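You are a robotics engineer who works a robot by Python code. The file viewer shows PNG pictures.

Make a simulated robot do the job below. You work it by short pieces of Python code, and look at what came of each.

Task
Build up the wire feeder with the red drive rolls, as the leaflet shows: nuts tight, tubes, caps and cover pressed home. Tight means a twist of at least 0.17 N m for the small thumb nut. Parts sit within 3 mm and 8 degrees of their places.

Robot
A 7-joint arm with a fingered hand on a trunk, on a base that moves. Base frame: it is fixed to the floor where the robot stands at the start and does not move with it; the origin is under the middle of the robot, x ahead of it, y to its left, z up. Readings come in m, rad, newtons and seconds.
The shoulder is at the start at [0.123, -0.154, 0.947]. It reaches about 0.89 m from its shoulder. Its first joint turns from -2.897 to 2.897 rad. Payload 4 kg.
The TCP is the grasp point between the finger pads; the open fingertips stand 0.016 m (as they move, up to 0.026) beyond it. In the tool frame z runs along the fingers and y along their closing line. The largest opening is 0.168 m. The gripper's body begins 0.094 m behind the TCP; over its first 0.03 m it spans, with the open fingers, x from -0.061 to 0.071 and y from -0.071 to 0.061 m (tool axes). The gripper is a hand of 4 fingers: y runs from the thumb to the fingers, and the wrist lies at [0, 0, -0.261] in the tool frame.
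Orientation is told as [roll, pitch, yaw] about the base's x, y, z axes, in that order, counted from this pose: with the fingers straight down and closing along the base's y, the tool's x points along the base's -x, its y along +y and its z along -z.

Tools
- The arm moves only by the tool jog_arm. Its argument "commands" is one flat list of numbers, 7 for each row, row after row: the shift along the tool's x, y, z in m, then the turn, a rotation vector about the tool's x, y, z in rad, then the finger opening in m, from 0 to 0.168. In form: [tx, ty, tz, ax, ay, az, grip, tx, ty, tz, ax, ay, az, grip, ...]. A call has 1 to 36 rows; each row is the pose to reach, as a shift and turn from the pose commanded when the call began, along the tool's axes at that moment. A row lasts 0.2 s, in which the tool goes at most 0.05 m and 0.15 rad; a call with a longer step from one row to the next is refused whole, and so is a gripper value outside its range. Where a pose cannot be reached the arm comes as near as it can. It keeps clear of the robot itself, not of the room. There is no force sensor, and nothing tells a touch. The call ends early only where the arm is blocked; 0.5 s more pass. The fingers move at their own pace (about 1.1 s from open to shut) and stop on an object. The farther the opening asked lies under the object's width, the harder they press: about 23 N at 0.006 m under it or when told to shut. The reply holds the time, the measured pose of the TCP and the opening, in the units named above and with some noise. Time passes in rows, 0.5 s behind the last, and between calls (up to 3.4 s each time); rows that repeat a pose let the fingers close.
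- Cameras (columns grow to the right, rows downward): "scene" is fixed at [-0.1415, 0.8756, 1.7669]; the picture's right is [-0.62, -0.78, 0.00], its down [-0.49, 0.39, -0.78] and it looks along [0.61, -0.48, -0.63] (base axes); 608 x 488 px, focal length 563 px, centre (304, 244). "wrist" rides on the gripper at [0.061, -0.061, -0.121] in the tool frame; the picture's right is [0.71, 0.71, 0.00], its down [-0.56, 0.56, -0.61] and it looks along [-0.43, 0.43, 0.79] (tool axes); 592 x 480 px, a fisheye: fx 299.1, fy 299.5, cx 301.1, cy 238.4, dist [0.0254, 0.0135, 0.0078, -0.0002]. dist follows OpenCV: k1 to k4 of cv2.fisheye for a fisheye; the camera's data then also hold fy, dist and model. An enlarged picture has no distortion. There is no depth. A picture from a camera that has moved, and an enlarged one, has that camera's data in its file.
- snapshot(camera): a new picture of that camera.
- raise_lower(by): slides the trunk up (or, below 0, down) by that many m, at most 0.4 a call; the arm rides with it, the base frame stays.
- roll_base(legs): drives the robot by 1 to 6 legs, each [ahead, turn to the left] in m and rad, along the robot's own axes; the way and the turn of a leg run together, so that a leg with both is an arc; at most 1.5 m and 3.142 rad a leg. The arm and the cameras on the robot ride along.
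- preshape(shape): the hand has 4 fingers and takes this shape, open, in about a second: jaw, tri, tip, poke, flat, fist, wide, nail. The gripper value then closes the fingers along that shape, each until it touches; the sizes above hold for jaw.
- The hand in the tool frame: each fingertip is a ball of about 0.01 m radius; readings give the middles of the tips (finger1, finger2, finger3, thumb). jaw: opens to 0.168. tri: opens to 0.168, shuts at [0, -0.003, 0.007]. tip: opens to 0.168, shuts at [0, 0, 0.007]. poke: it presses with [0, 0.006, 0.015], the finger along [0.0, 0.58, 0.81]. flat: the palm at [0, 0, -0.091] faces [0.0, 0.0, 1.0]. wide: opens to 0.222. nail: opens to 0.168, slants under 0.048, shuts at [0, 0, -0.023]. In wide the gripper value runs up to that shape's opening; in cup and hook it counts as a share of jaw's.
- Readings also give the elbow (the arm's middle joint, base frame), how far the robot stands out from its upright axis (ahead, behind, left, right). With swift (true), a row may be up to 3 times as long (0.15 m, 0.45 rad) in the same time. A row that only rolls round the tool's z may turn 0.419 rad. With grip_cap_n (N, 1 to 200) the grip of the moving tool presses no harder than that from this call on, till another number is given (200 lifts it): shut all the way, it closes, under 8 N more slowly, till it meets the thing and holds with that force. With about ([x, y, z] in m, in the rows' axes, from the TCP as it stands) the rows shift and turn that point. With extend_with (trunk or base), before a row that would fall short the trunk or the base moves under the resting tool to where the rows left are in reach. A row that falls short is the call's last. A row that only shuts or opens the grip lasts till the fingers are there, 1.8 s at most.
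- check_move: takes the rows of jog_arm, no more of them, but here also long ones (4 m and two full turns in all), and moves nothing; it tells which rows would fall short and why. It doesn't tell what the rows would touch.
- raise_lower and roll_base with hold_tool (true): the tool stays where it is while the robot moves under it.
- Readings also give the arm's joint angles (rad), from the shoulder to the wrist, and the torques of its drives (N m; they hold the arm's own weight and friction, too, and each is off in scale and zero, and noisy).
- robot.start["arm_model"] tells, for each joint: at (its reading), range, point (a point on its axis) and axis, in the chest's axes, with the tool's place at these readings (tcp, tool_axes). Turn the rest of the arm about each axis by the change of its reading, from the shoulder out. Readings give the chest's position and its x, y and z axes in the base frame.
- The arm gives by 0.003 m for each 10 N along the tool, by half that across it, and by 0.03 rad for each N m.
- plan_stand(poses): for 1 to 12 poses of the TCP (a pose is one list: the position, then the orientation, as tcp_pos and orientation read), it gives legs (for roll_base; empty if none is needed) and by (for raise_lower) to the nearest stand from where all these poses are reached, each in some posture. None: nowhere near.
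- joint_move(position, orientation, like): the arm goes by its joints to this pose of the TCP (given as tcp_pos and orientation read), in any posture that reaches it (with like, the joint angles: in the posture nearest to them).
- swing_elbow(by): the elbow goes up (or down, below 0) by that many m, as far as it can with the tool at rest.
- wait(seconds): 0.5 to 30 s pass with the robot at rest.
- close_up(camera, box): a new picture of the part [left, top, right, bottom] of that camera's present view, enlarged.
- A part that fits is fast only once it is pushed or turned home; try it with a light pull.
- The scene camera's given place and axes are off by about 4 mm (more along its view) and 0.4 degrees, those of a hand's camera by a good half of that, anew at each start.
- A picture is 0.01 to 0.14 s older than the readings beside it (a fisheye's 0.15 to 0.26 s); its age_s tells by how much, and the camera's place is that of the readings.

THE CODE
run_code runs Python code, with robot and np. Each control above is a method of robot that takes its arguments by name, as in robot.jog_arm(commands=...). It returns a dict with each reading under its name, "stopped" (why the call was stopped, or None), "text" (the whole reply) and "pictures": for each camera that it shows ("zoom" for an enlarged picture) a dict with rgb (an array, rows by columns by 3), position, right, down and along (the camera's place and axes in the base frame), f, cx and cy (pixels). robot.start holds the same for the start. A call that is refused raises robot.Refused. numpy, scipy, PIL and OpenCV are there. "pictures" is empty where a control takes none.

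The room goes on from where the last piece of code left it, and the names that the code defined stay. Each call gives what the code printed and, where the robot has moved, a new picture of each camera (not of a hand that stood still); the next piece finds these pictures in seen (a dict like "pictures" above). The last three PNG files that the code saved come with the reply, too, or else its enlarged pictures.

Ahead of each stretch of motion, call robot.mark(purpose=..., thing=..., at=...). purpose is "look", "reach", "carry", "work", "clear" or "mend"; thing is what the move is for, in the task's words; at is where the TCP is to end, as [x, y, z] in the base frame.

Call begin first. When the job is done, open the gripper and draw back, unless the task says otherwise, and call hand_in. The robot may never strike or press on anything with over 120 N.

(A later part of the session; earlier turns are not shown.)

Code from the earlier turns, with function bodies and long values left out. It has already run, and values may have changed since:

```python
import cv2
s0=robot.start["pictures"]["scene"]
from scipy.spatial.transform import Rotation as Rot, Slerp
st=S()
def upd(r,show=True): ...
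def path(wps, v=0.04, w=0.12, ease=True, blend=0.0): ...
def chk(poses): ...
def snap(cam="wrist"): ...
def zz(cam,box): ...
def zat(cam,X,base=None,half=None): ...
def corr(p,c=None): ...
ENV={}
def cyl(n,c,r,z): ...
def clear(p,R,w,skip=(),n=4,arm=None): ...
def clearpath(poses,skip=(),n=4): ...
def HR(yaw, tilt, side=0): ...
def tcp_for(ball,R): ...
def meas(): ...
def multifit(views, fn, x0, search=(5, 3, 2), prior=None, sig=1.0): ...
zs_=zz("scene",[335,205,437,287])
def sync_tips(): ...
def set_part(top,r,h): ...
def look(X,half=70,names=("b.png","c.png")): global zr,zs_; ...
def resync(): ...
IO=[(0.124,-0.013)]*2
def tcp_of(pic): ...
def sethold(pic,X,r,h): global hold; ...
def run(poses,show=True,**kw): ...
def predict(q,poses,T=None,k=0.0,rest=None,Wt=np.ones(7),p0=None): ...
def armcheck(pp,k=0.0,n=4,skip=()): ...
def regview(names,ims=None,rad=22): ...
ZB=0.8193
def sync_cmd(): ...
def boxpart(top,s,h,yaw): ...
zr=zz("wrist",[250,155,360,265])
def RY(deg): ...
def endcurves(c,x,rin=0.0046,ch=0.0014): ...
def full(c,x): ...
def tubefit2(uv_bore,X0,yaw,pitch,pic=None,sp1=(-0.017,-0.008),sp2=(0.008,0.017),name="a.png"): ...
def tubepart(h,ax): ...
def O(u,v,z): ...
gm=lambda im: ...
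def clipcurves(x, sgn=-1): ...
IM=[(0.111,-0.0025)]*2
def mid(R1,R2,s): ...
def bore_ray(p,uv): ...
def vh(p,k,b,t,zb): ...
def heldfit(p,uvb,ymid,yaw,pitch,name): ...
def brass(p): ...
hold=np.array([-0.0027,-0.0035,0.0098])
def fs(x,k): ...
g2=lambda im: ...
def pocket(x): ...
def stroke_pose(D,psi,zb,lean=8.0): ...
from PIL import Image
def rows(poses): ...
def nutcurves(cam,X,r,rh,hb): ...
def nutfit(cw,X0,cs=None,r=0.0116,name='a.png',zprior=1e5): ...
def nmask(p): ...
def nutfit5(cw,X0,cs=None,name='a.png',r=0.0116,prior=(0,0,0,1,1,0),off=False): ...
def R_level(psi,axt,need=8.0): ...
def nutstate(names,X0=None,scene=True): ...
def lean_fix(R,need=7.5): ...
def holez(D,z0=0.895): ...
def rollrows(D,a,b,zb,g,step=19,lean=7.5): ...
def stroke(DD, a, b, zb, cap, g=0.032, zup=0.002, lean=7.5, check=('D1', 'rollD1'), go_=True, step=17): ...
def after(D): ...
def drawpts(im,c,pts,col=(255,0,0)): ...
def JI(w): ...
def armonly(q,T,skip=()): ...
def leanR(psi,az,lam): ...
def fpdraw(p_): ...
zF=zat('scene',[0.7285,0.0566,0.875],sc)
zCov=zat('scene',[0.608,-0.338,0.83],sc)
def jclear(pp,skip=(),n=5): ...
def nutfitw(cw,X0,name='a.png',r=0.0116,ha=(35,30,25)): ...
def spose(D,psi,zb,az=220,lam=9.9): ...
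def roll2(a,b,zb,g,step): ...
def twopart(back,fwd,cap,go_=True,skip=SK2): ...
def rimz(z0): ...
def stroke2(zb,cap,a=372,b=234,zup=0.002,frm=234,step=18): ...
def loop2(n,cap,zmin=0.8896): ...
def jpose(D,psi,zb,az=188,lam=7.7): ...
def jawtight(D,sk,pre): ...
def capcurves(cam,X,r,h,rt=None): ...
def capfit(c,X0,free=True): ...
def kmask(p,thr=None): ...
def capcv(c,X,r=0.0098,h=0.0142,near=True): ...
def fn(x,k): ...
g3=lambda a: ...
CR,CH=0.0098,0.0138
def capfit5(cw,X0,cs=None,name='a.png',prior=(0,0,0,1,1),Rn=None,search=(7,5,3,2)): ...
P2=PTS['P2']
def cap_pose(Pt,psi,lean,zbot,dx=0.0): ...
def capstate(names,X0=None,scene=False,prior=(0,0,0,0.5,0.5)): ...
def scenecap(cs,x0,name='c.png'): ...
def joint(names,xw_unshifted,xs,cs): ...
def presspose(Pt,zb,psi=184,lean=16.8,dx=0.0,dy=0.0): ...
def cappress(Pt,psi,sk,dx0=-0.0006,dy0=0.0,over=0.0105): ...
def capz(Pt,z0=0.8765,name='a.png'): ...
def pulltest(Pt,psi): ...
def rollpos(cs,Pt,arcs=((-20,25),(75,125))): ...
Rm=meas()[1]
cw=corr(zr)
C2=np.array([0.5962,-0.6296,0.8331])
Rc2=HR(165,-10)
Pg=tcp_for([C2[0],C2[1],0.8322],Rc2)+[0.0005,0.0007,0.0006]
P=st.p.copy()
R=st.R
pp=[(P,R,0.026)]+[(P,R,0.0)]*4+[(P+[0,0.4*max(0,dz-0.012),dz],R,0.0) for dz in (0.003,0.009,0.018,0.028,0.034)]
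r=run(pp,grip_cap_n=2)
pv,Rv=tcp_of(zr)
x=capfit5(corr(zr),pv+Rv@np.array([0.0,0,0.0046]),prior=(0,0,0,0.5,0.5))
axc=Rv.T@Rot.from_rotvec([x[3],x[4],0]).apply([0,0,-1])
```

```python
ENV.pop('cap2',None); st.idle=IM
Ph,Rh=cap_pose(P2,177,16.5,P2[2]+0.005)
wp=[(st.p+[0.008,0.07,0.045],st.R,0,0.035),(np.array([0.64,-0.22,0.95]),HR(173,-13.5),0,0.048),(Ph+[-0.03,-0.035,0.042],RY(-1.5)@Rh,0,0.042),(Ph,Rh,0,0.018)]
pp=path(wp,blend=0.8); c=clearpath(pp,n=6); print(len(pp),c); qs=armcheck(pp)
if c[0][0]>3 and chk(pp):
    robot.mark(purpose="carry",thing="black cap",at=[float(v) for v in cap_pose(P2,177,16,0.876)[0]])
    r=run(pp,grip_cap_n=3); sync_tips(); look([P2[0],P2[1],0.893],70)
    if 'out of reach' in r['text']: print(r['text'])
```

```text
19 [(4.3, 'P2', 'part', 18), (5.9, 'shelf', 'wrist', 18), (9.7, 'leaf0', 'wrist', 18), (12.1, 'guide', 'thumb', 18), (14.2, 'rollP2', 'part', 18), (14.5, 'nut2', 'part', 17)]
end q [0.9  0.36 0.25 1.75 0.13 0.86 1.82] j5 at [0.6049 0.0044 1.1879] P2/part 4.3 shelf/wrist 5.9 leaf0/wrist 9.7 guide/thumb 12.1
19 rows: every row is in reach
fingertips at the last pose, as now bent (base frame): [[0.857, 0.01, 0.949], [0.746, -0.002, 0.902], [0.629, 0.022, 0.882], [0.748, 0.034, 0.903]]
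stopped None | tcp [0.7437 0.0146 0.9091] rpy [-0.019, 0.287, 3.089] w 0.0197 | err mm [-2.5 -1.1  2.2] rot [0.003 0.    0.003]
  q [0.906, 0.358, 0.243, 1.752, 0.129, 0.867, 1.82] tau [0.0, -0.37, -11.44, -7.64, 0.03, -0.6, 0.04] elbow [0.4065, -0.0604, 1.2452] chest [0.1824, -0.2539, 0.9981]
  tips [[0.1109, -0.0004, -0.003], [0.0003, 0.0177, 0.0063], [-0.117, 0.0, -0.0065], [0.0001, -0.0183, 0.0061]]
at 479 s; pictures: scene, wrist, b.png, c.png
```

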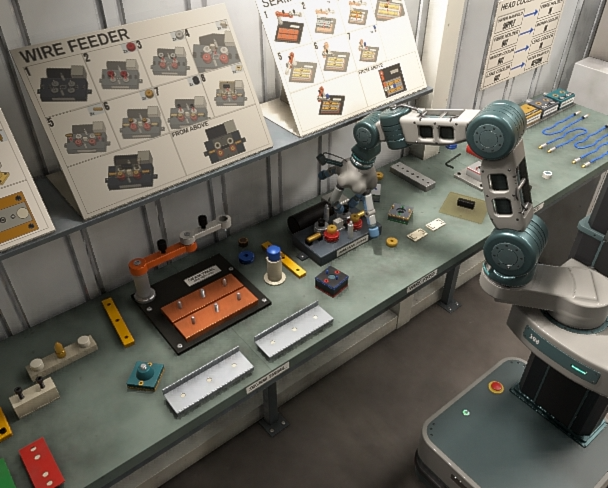

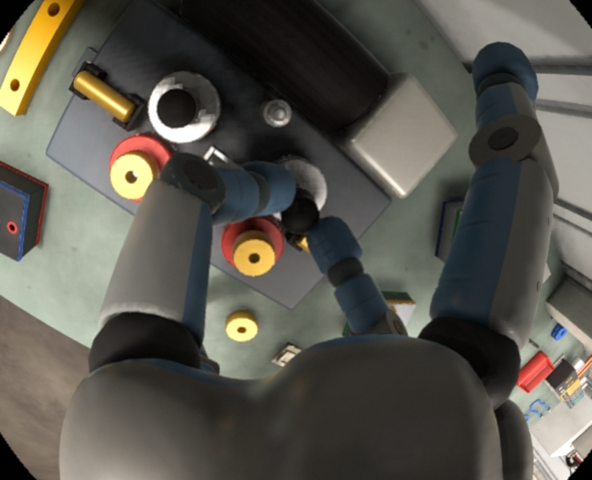

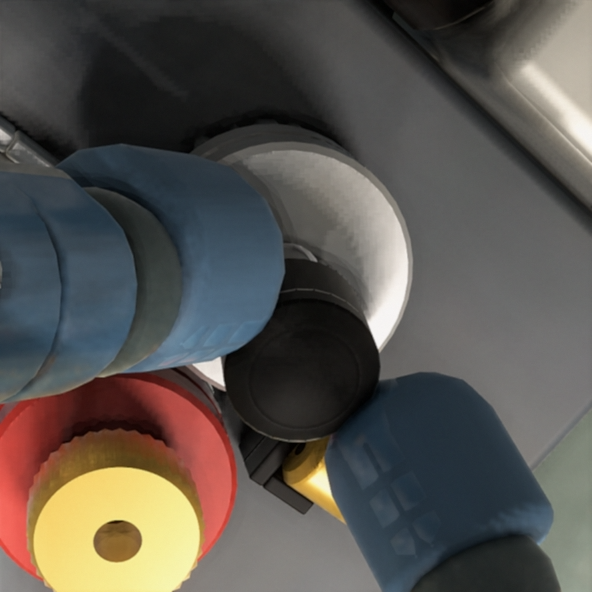

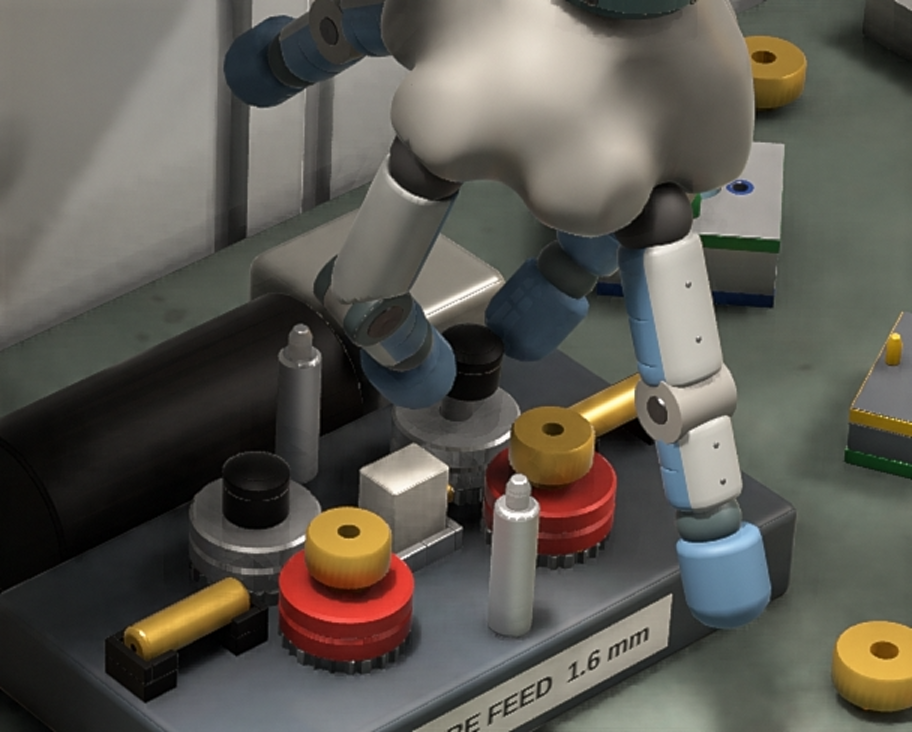

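```python
x,d=capstate(['N1','N2','PB']); cs=corr(zs_)
xs,e=scenecap(cs,x.copy()); print(np.round(xs,4),e)
dj=joint(['N1','N2','PB'],x[:3]-d,xs,cs); top=x[:3]-d+dj; botj=top+Rot.from_rotvec([x[3],x[4],0]).apply([0,0,-CH]); print('top',top,'bottom',botj,'P2',P2)
```

```text
shift mm [ 0.3   1.52 -0.96] res px [2.6, 1.9, 4.0]
fit [0.7453 0.0172 0.9045] [-0.9 -5.9] 0.06
bottom [0.7467 0.017  0.8908] in hand [ 0.0009 -0.0019  0.0029] dv reg [ 0.0027  0.0003 -0.0001] rigid bottom [0.7465 0.0167 0.8894]
[ 0.7426  0.0191  0.9045 -0.0161 -0.1037  0.    ] 0.22279311177223776
joint d [-0.05  1.62 -2.47] res [-0.1  0.3  0.1 -0.1 -0.4  0.2  0.7  0.2  0.   0.4  0.1  0.4 -0.   0.2 -0.3]
top [0.745  0.0173 0.903 ] bottom [0.7464 0.0171 0.8893] P2 [0.7492 0.0169 0.8843]
at 479 s; pictures: a.png, c.png
```

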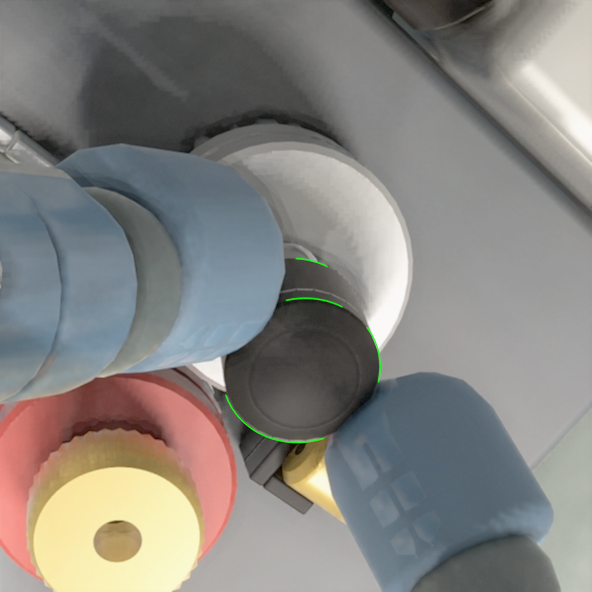

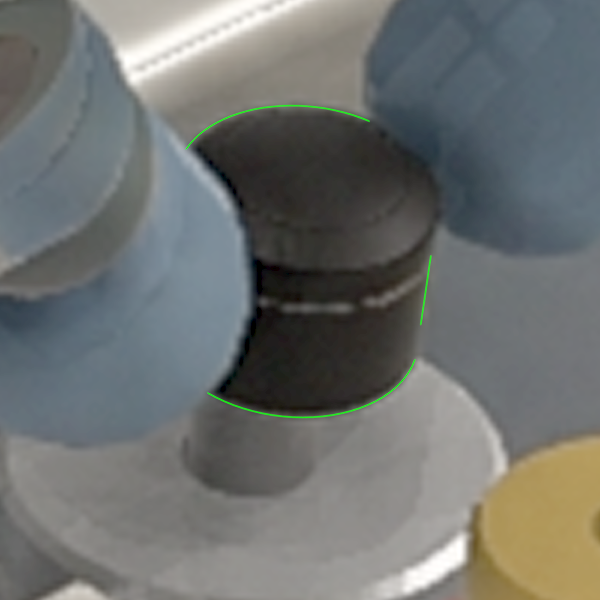

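```python
B=st.p+st.R@(hold+axc*CH); dR=RY(0.5); R=dR@st.R; P=B+dR@(st.p-B)+[0.0025,-0.0002,0]
pp=[((st.p+P)/2+[0,0,-0.0015],mid(st.R,R,0.5),0),(P+[0,0,-0.003],R,0),(P+[0,0,-0.0038],R,0)]
r=run(pp); sync_tips(); look([P2[0],P2[1],0.891],70)
x,d=capstate(['N1','N2','PB']); cs=corr(zs_)
xs,e=scenecap(cs,x.copy()-[0,0,0.0012,0,0,0]); print(np.round(xs,4),e)
dj=joint(['N1','N2','PB'],x[:3]-d,xs,cs); top=x[:3]-d+dj; botj=top+Rot.from_rotvec([x[3],x[4],0]).apply([0,0,-CH]); print('top',top,'bottom',botj,'P2',P2)
```

```text
stopped None | tcp [0.7468 0.0151 0.9054] rpy [-0.017, 0.273, 3.088] w 0.0197 | err mm [-2.  -0.4  2.2] rot [0.002 0.006 0.001]
  q [0.911, 0.354, 0.267, 1.73, 0.127, 0.878, 1.822] tau [0.29, -0.08, -11.8, -7.23, 0.1, -0.59, -0.01] elbow [0.4132, -0.06, 1.2402] chest [0.1824, -0.2538, 0.9981]
  tips [[0.1109, -0.0004, -0.003], [0.0003, 0.0177, 0.0063], [-0.117, 0.0, -0.0065], [0.0001, -0.0183, 0.0061]]
shift mm [0.71 0.49 0.4 ] res px [2.5, 2.2, 4.2]
fit [0.7492 0.0179 0.9018] [-3.1 -7.2] 0.21
bottom [0.7509 0.0171 0.8881] in hand [ 0.001  -0.002   0.0027] dv reg [ 0.0014 -0.0005 -0.0009] rigid bottom [0.7502 0.0172 0.8864]
[ 0.7461  0.0198  0.9006 -0.0538 -0.1254  0.    ] 0.31252317504727734
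joint d [-0.06  0.32 -2.14] res [-0.2  0.7  0.2 -0.2 -0.5  0.3  0.7 -0.4  0.1  0.4 -0.2  0.6 -0.   0.  -0.3]
top [0.7484 0.0177 0.8993] bottom [0.7502 0.017  0.8856] P2 [0.7492 0.0169 0.8843]
at 480 s; pictures: scene, wrist, b.png, a.png, c.png
```

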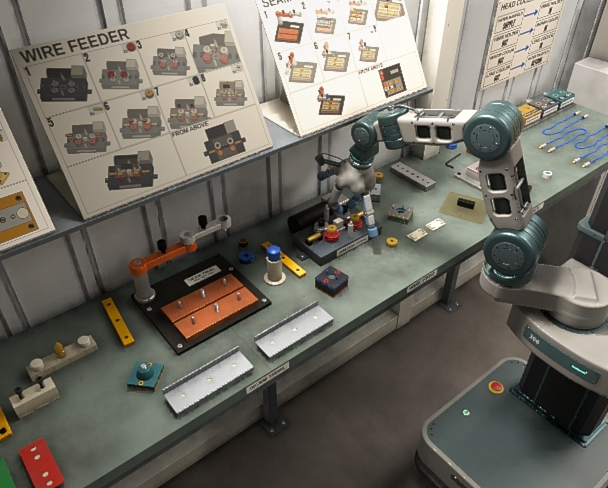

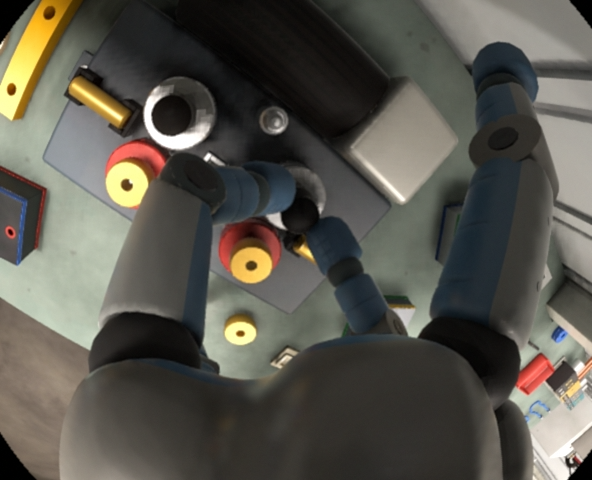

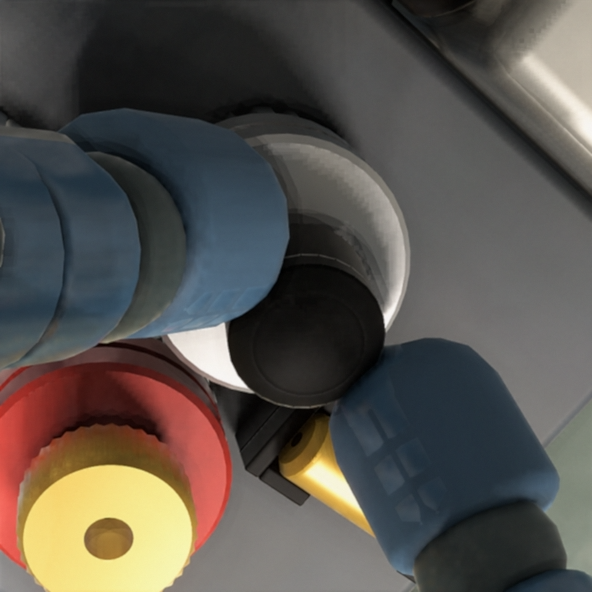

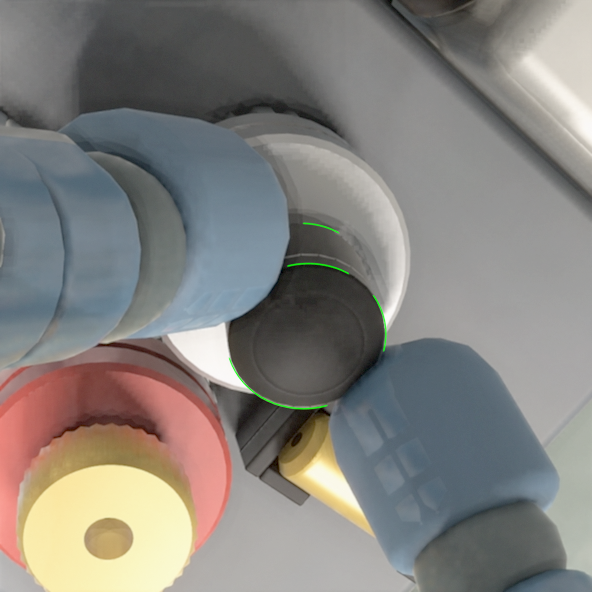

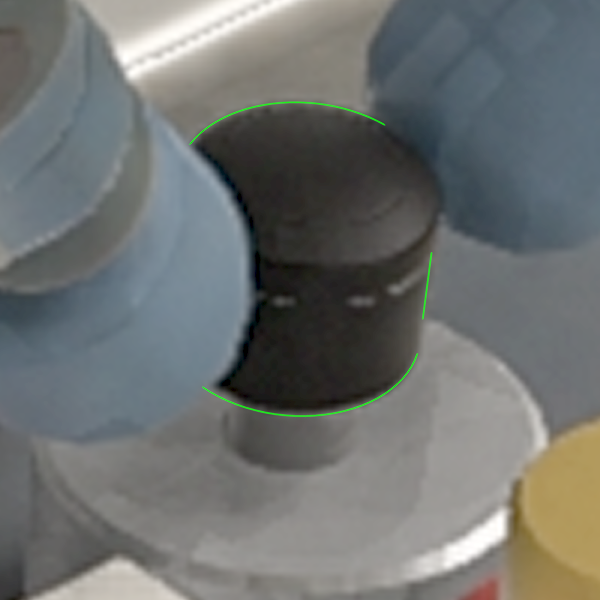

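```python
P=st.p+[-0.0002,-0.0002,0]; R=st.R
pp=[(P+[dx,0,-dz],R,0) for dz,dx in ((0.001,0),(0.0025,0),(0.0045,0),(0.0065,0.0002),(0.0085,0.0004),(0.010,0.0005))]
print(clearpath(pp,skip=('P2',)))
r=run(pp,grip_cap_n=4); sync_tips(); look([P2[0],P2[1],0.885],70); capz(P2,0.877)
```

```text
[(0.5, 'rollP2', 'part', 5), (1.4, 'shelf', 'wrist', 0), (5.8, 'guide', 'thumb', 5), (6.1, 'leaf0', 'wrist', 0)]
stopped None | tcp [0.7472 0.0156 0.8954] rpy [-0.016, 0.276, 3.089] w 0.018 | err mm [-1.9  0.3  2.2] rot [0.001 0.003 0.002]
  q [0.908, 0.36, 0.279, 1.749, 0.12, 0.845, 1.826] tau [0.1, -0.13, -10.2, -6.2, 0.02, -0.2, -0.02] elbow [0.4146, -0.0592, 1.2408] chest [0.1825, -0.2539, 0.9981]
  tips [[0.107, 0.0004, -0.0003], [0.0003, 0.0177, 0.0063], [-0.1074, -0.0008, 0.0002], [-0.0001, -0.0168, 0.0063]]
cap bottom z 0.87515 side 0.00051 e 0.16 | roll top 0.87377
at 481 s; pictures: scene, wrist, b.png, c.png, a.png
```

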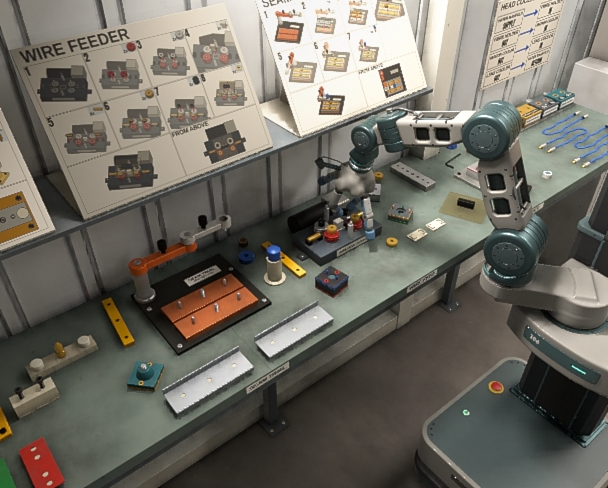

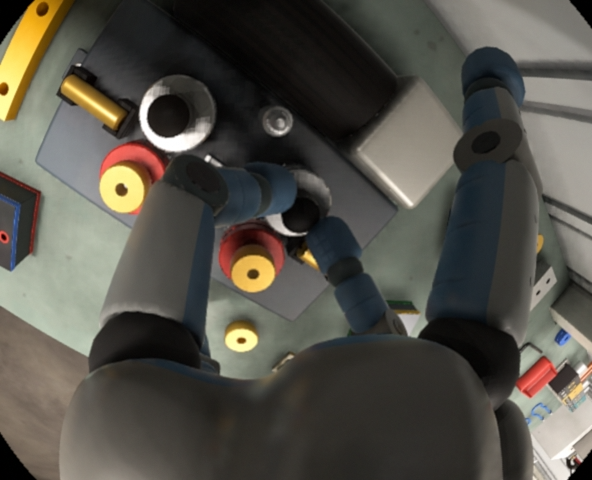

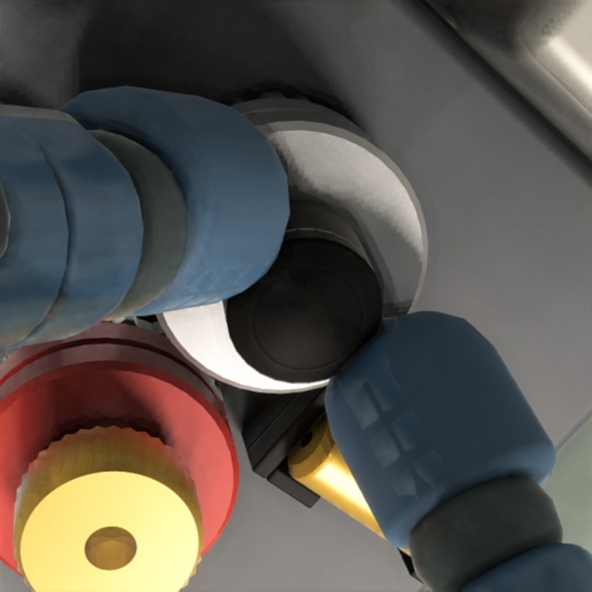

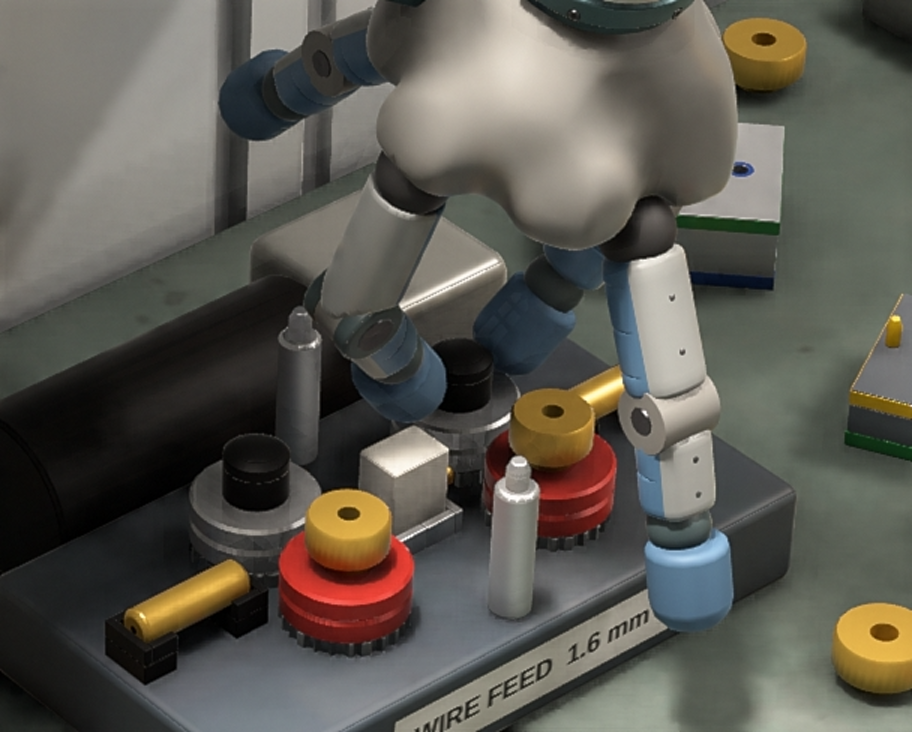

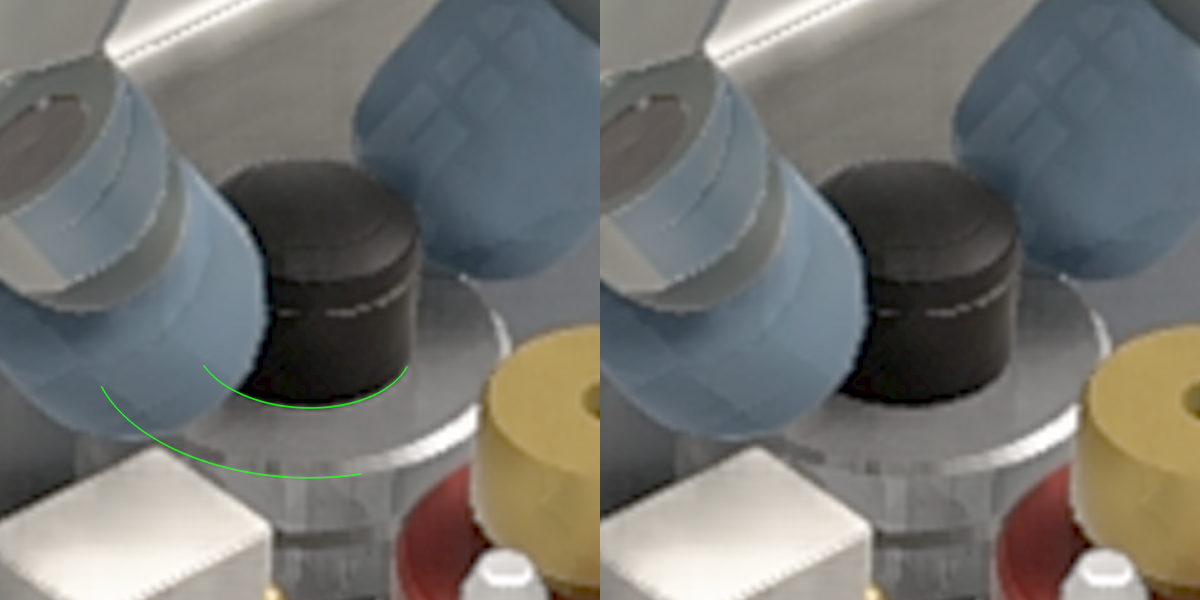

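```python
st.part=None; st.held=0; cyl('cap2',P2[:2],CR,(0.8754,0.8897))
def cappress(Pt,psi,sk,dx0,dy0,over):
    pa,Ra=presspose(Pt,0.9055,psi,dx=dx0,dy=dy0)
    up=[(st.p+[0,0,0.0005],st.R,0.026),(st.p*0.7+pa*0.3,mid(st.R,Ra,0.5),0.026),(st.p*0.25+pa*0.75,Ra,0.026),(pa,Ra,0.024),(pa,Ra,0.0)]
    zc=0.900
    dn=[presspose(Pt,z,psi,dx=dx0+0.12*max(0,zc-z),dy=dy0)+(0.0,) for z in (0.9025,0.899,0.895,0.891,0.887,zc-over,zc-over)]
    st.idle=IO; print(clearpath(up[:-1],skip=sk)); return up+dn
pp=cappress(P2,177,('P2','rollP2'),0.001,-0.0003,0.0165)
robot.mark(purpose="work",thing="black cap",at=[float(v) for v in pp[-1][0]])
r=run(pp,grip_cap_n=200); sync_tips(); capz(P2)
```

```text
[(1.6, 'cap2', 'thumb', 0), (2.7, 'shelf', 'wrist', 0), (4.5, 'guide', 'thumb', 0), (8.0, 'leaf0', 'wrist', 3)]
stopped None | tcp [0.7475 0.0167 0.908 ] rpy [-0.025, 0.305, 3.086] w 0.0002 | err mm [-2.7  0.1 17.8] rot [ 0.008 -0.013  0.002]
  q [0.899, 0.367, 0.253, 1.751, 0.127, 0.843, 1.822] tau [0.57, -0.63, 4.05, 3.14, -0.44, 0.88, 0.0] elbow [0.4049, -0.0574, 1.2414] chest [0.1788, -0.2539, 0.9977]
  tips [[0.115, -0.0001, -0.0044], [-0.0004, 0.0056, 0.0054], [-0.1143, 0.0005, -0.0054], [0.0001, -0.007, 0.0062]]
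cap bottom z 0.87504 side 0.00037 e 0.05 | roll top 0.87313
at 486 s; pictures: scene, wrist, a.png
```

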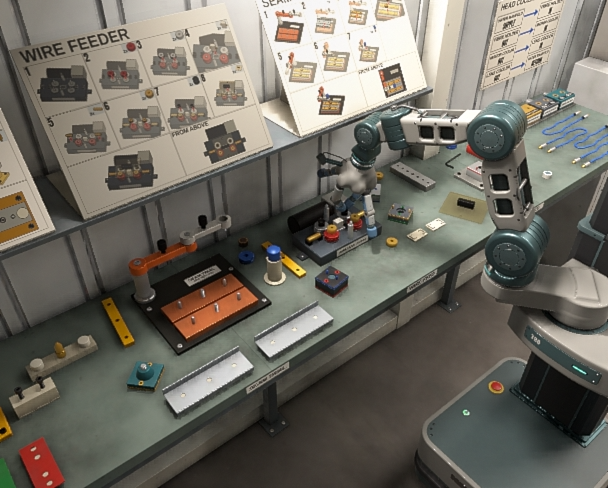

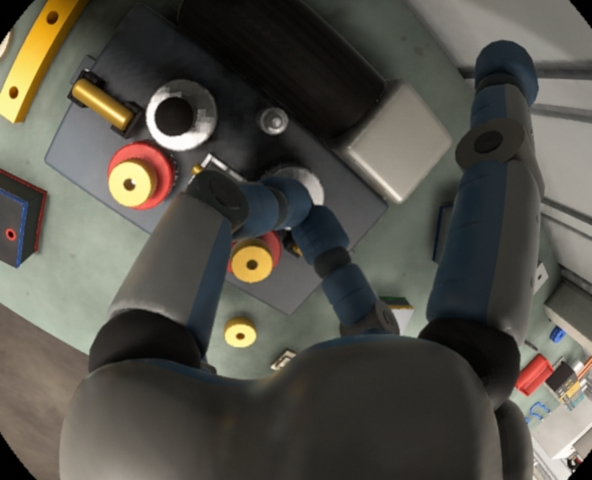

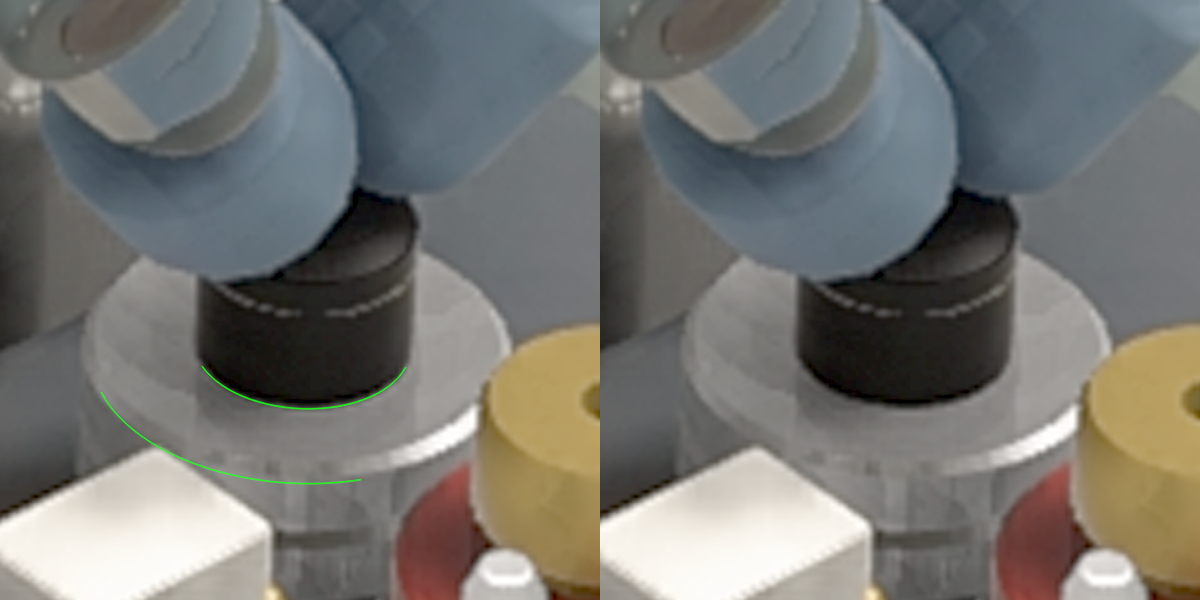

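```python
dx0=0.001
up=[presspose(P2,z,177,dx=dx0+0.12*max(0,0.9-z),dy=-0.0003)+(0.0,) for z in (0.889,0.897,0.904)]+[presspose(P2,0.905,177,dx=dx0,dy=-0.0003)+(0.026,)]
print('roll pressed',rollpos(corr(zat('scene',[P2[0],P2[1],0.882],corr(s0))),P2),'rest',rollpos(corr(zF),P2))
r=run(up); capz(P2); print('roll',rollpos(corr(zat('scene',[P2[0],P2[1],0.882],corr(s0))),P2))
```

```text
roll pressed (array([0.874, 0.001]), 0.57) rest (array([0.8739, 0.0009]), 0.28)
stopped None | tcp [0.7454 0.0178 0.9136] rpy [-0.018, 0.289, 3.088] w 0.0243 | err mm [-2.8  1.2  1.9] rot [0.002 0.004 0.002]
  q [0.899, 0.367, 0.246, 1.733, 0.131, 0.881, 1.817] tau [0.38, -0.38, -11.16, -7.67, 0.1, -0.6, 0.0] elbow [0.4073, -0.0583, 1.243] chest [0.1826, -0.2514, 0.997]
  tips [[0.1234, -0.0007, -0.0124], [0.0006, 0.0197, 0.0059], [-0.123, -0.0002, -0.0114], [-0.0002, -0.021, 0.006]]
cap bottom z 0.87504 side 0.00040 e 0.06 | roll top 0.87344
roll (array([0.8739, 0.001 ]), 0.56)
at 487 s; pictures: scene, wrist, a.png
```

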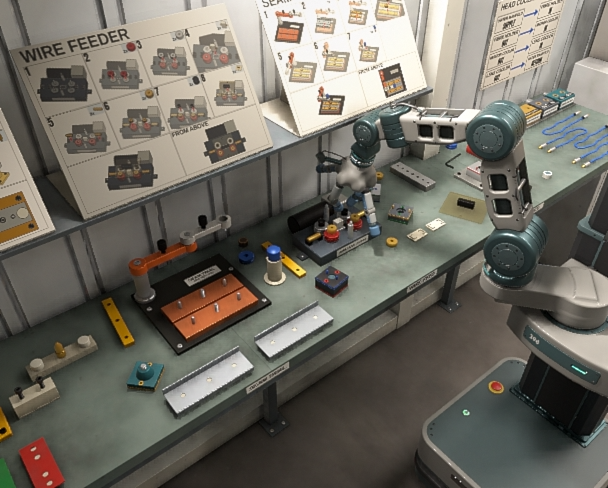

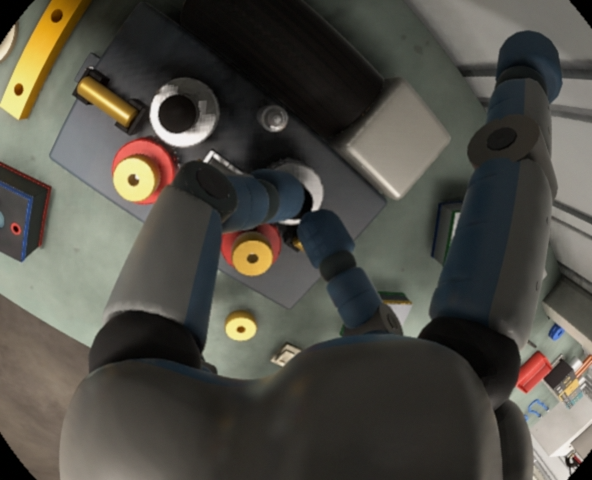

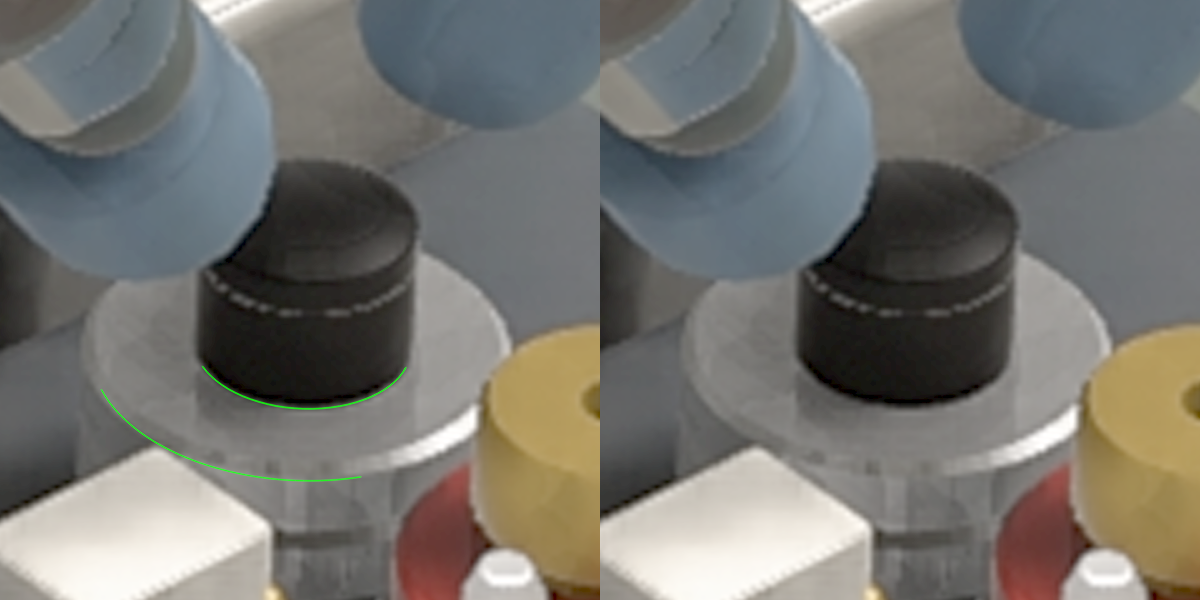

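```python
dn=[presspose(P2,z,177,dx=0.0015,dy=-0.0005)+(0.026,) for z in (0.900,0.893,0.888,0.8873)]
pl=[presspose(P2,0.8873,177,dx=0.0015,dy=-0.0005)+(0.0,)]*3+[presspose(P2,z,177,dx=0.0015,dy=-0.0005)+(0.0,) for z in (0.8888,0.8903,0.8913)]
r=run(dn+pl,grip_cap_n=4); sync_tips(); capz(P2); print('roll',rollpos(corr(zat('scene',[P2[0],P2[1],0.882],corr(s0))),P2))
```

```text
stopped None | tcp [0.7475 0.0176 0.8977] rpy [-0.021, 0.289, 3.089] w 0.0158 | err mm [-1.2  1.2 -0.3] rot [0.005 0.004 0.004]
  q [0.895, 0.374, 0.265, 1.759, 0.122, 0.834, 1.824] tau [0.53, -0.52, -13.55, -9.32, 0.12, -0.89, -0.04] elbow [0.4125, -0.0565, 1.2405] chest [0.1827, -0.2514, 0.9971]
  tips [[0.1081, -0.0005, -0.0003], [-0.0001, 0.0182, 0.0067], [-0.1076, 0.0002, 0.0005], [-0.0002, -0.0169, 0.0066]]
cap bottom z 0.87505 side 0.00040 e 0.07 | roll top 0.87379
roll (array([ 0.8739, -0.0001]), 0.27)
at 490 s; pictures: scene, wrist, a.png
```

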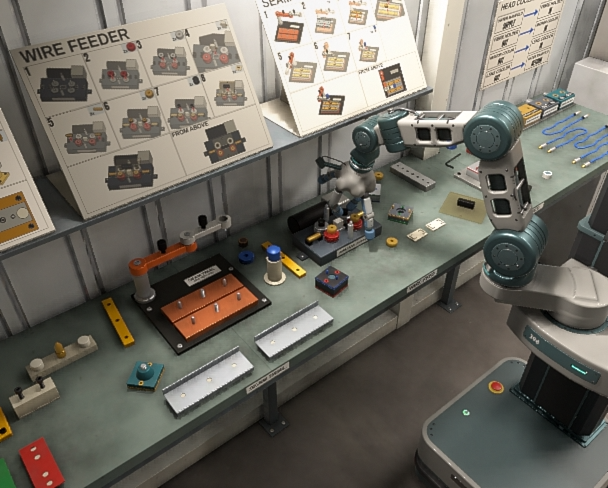

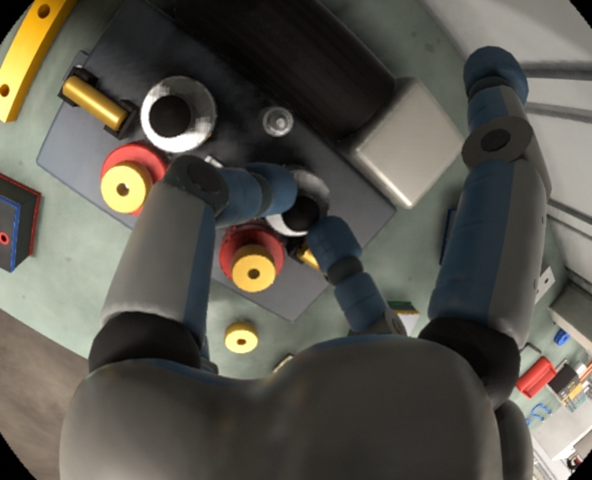

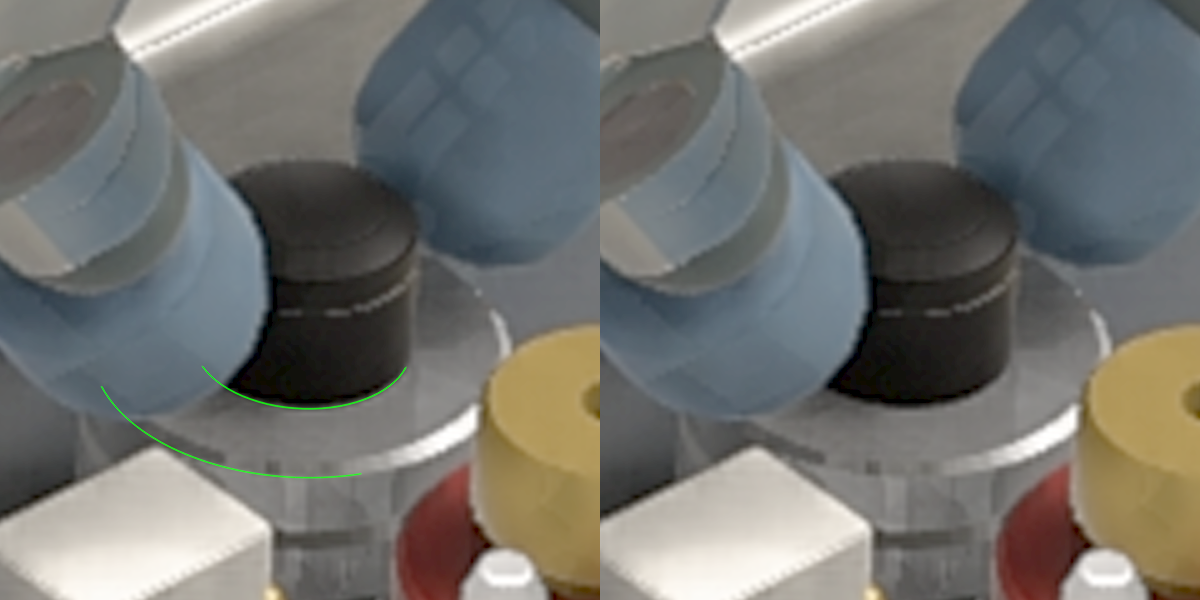

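```python
import inspect
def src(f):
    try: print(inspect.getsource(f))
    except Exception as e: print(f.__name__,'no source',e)
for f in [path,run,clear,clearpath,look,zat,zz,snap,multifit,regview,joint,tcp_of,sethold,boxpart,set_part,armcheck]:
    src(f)
```

```text
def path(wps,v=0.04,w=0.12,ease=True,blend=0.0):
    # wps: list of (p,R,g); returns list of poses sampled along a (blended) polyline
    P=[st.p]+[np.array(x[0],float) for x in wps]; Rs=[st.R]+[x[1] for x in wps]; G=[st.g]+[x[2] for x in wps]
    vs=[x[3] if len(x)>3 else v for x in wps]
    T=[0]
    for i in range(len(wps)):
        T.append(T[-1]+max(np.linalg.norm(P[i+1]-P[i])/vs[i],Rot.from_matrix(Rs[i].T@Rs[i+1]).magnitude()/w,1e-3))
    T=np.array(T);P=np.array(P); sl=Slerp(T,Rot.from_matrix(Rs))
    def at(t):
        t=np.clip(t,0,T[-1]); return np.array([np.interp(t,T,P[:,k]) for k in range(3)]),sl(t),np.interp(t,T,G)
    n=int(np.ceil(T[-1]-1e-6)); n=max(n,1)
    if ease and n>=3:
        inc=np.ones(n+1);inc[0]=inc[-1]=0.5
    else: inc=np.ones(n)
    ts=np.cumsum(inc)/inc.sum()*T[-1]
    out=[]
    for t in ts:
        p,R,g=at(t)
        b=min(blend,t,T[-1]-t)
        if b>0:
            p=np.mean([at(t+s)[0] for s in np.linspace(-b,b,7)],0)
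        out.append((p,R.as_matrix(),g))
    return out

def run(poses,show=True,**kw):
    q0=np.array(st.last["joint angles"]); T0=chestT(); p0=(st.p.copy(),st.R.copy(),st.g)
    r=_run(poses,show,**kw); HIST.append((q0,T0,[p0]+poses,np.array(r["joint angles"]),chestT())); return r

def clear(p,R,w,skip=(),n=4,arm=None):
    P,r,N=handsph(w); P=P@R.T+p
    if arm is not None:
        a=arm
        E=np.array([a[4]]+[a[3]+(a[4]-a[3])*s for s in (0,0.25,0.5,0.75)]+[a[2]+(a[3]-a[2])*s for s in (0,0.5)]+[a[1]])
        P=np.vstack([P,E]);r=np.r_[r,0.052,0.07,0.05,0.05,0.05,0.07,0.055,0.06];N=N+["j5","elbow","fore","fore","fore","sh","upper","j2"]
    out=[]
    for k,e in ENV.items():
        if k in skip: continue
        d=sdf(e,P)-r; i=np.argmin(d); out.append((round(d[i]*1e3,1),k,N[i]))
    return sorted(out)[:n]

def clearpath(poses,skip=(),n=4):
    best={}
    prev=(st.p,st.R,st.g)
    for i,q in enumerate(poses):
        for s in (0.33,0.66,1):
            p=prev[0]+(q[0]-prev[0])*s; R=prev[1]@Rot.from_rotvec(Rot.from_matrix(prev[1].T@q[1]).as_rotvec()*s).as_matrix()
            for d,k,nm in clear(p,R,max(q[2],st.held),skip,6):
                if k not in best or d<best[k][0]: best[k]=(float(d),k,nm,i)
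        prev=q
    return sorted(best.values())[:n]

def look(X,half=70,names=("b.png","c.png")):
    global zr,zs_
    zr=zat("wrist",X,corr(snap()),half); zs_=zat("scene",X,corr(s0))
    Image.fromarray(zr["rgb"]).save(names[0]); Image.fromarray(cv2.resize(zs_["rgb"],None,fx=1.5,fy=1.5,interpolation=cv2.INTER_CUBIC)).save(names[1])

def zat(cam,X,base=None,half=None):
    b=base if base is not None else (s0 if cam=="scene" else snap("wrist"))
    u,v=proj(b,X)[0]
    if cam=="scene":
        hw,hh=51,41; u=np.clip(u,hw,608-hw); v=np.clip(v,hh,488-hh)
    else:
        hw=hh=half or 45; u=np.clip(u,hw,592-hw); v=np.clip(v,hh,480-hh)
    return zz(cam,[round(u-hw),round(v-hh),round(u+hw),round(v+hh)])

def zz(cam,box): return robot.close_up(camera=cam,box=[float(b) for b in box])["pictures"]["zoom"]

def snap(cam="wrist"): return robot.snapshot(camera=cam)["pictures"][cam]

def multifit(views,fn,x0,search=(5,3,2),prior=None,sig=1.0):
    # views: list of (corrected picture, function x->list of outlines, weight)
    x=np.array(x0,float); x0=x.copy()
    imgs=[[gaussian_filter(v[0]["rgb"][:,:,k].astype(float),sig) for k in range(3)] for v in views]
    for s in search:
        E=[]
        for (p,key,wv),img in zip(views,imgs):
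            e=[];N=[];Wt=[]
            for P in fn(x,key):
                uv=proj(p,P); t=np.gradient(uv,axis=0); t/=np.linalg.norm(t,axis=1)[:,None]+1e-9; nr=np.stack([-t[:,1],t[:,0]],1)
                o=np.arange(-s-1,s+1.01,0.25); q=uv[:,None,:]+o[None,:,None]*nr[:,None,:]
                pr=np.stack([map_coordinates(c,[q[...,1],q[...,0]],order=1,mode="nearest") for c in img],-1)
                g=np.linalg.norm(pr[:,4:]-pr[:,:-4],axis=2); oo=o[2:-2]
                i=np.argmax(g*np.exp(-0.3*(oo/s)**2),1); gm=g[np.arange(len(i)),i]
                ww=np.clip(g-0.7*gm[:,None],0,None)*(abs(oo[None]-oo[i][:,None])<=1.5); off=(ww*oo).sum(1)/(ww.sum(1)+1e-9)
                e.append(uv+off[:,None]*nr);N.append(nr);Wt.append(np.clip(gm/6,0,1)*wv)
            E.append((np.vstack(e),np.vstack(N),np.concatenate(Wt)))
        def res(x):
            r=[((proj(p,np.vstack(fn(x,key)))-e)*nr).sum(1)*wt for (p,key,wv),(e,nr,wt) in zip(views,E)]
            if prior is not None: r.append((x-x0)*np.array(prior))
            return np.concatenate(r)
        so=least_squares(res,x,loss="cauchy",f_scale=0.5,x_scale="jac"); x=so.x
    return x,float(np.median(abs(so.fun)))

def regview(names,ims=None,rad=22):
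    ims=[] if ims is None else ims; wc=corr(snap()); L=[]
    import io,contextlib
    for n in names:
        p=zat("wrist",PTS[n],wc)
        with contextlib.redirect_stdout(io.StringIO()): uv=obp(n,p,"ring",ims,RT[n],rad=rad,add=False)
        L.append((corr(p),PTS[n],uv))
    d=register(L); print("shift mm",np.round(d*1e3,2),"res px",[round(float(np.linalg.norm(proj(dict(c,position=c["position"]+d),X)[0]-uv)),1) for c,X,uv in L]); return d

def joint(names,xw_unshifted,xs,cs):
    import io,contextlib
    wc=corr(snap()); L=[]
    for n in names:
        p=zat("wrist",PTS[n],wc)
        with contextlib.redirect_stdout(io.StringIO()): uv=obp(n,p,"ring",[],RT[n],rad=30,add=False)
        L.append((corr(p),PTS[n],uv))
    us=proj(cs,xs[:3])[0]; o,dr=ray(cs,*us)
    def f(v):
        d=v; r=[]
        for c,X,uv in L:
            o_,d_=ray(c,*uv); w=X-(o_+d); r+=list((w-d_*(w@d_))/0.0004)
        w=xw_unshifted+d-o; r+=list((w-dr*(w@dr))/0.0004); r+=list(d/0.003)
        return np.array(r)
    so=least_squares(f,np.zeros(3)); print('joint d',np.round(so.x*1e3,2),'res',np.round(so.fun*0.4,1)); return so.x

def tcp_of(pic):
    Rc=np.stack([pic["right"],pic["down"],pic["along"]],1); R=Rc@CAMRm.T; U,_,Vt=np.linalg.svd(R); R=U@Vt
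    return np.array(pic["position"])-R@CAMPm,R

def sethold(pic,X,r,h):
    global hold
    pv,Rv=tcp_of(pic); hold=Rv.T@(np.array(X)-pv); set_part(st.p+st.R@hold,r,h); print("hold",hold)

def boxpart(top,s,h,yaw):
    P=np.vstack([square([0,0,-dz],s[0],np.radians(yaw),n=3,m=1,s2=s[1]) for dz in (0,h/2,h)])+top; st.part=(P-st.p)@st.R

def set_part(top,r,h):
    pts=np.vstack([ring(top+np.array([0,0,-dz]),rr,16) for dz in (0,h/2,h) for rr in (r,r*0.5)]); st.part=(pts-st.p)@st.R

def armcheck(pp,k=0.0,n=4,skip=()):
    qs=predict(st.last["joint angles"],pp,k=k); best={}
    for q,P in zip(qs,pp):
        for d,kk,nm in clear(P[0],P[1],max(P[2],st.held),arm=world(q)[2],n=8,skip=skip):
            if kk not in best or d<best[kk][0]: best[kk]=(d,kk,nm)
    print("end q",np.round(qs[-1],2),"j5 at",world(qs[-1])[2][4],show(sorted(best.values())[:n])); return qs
at 490 s; pictures: none, as the robot has not moved
```

```python
sc=snap("scene"); Image.fromarray(cv2.resize(sc["rgb"],None,fx=2,fy=2,interpolation=cv2.INTER_CUBIC)).save("a.png")
zc=zat("scene",np.array([0.608,-0.338,0.825]),corr(s0))
Image.fromarray(cv2.resize(zc["rgb"],None,fx=1.5,fy=1.5,interpolation=cv2.INTER_CUBIC)).save("b.png")
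Image.fromarray(cv2.resize(zCov["rgb"],None,fx=1.5,fy=1.5,interpolation=cv2.INTER_CUBIC)).save("c.png")
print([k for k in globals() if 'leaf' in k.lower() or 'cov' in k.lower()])
```

```text
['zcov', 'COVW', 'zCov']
at 490 s; pictures: a.png, b.png, c.png
```

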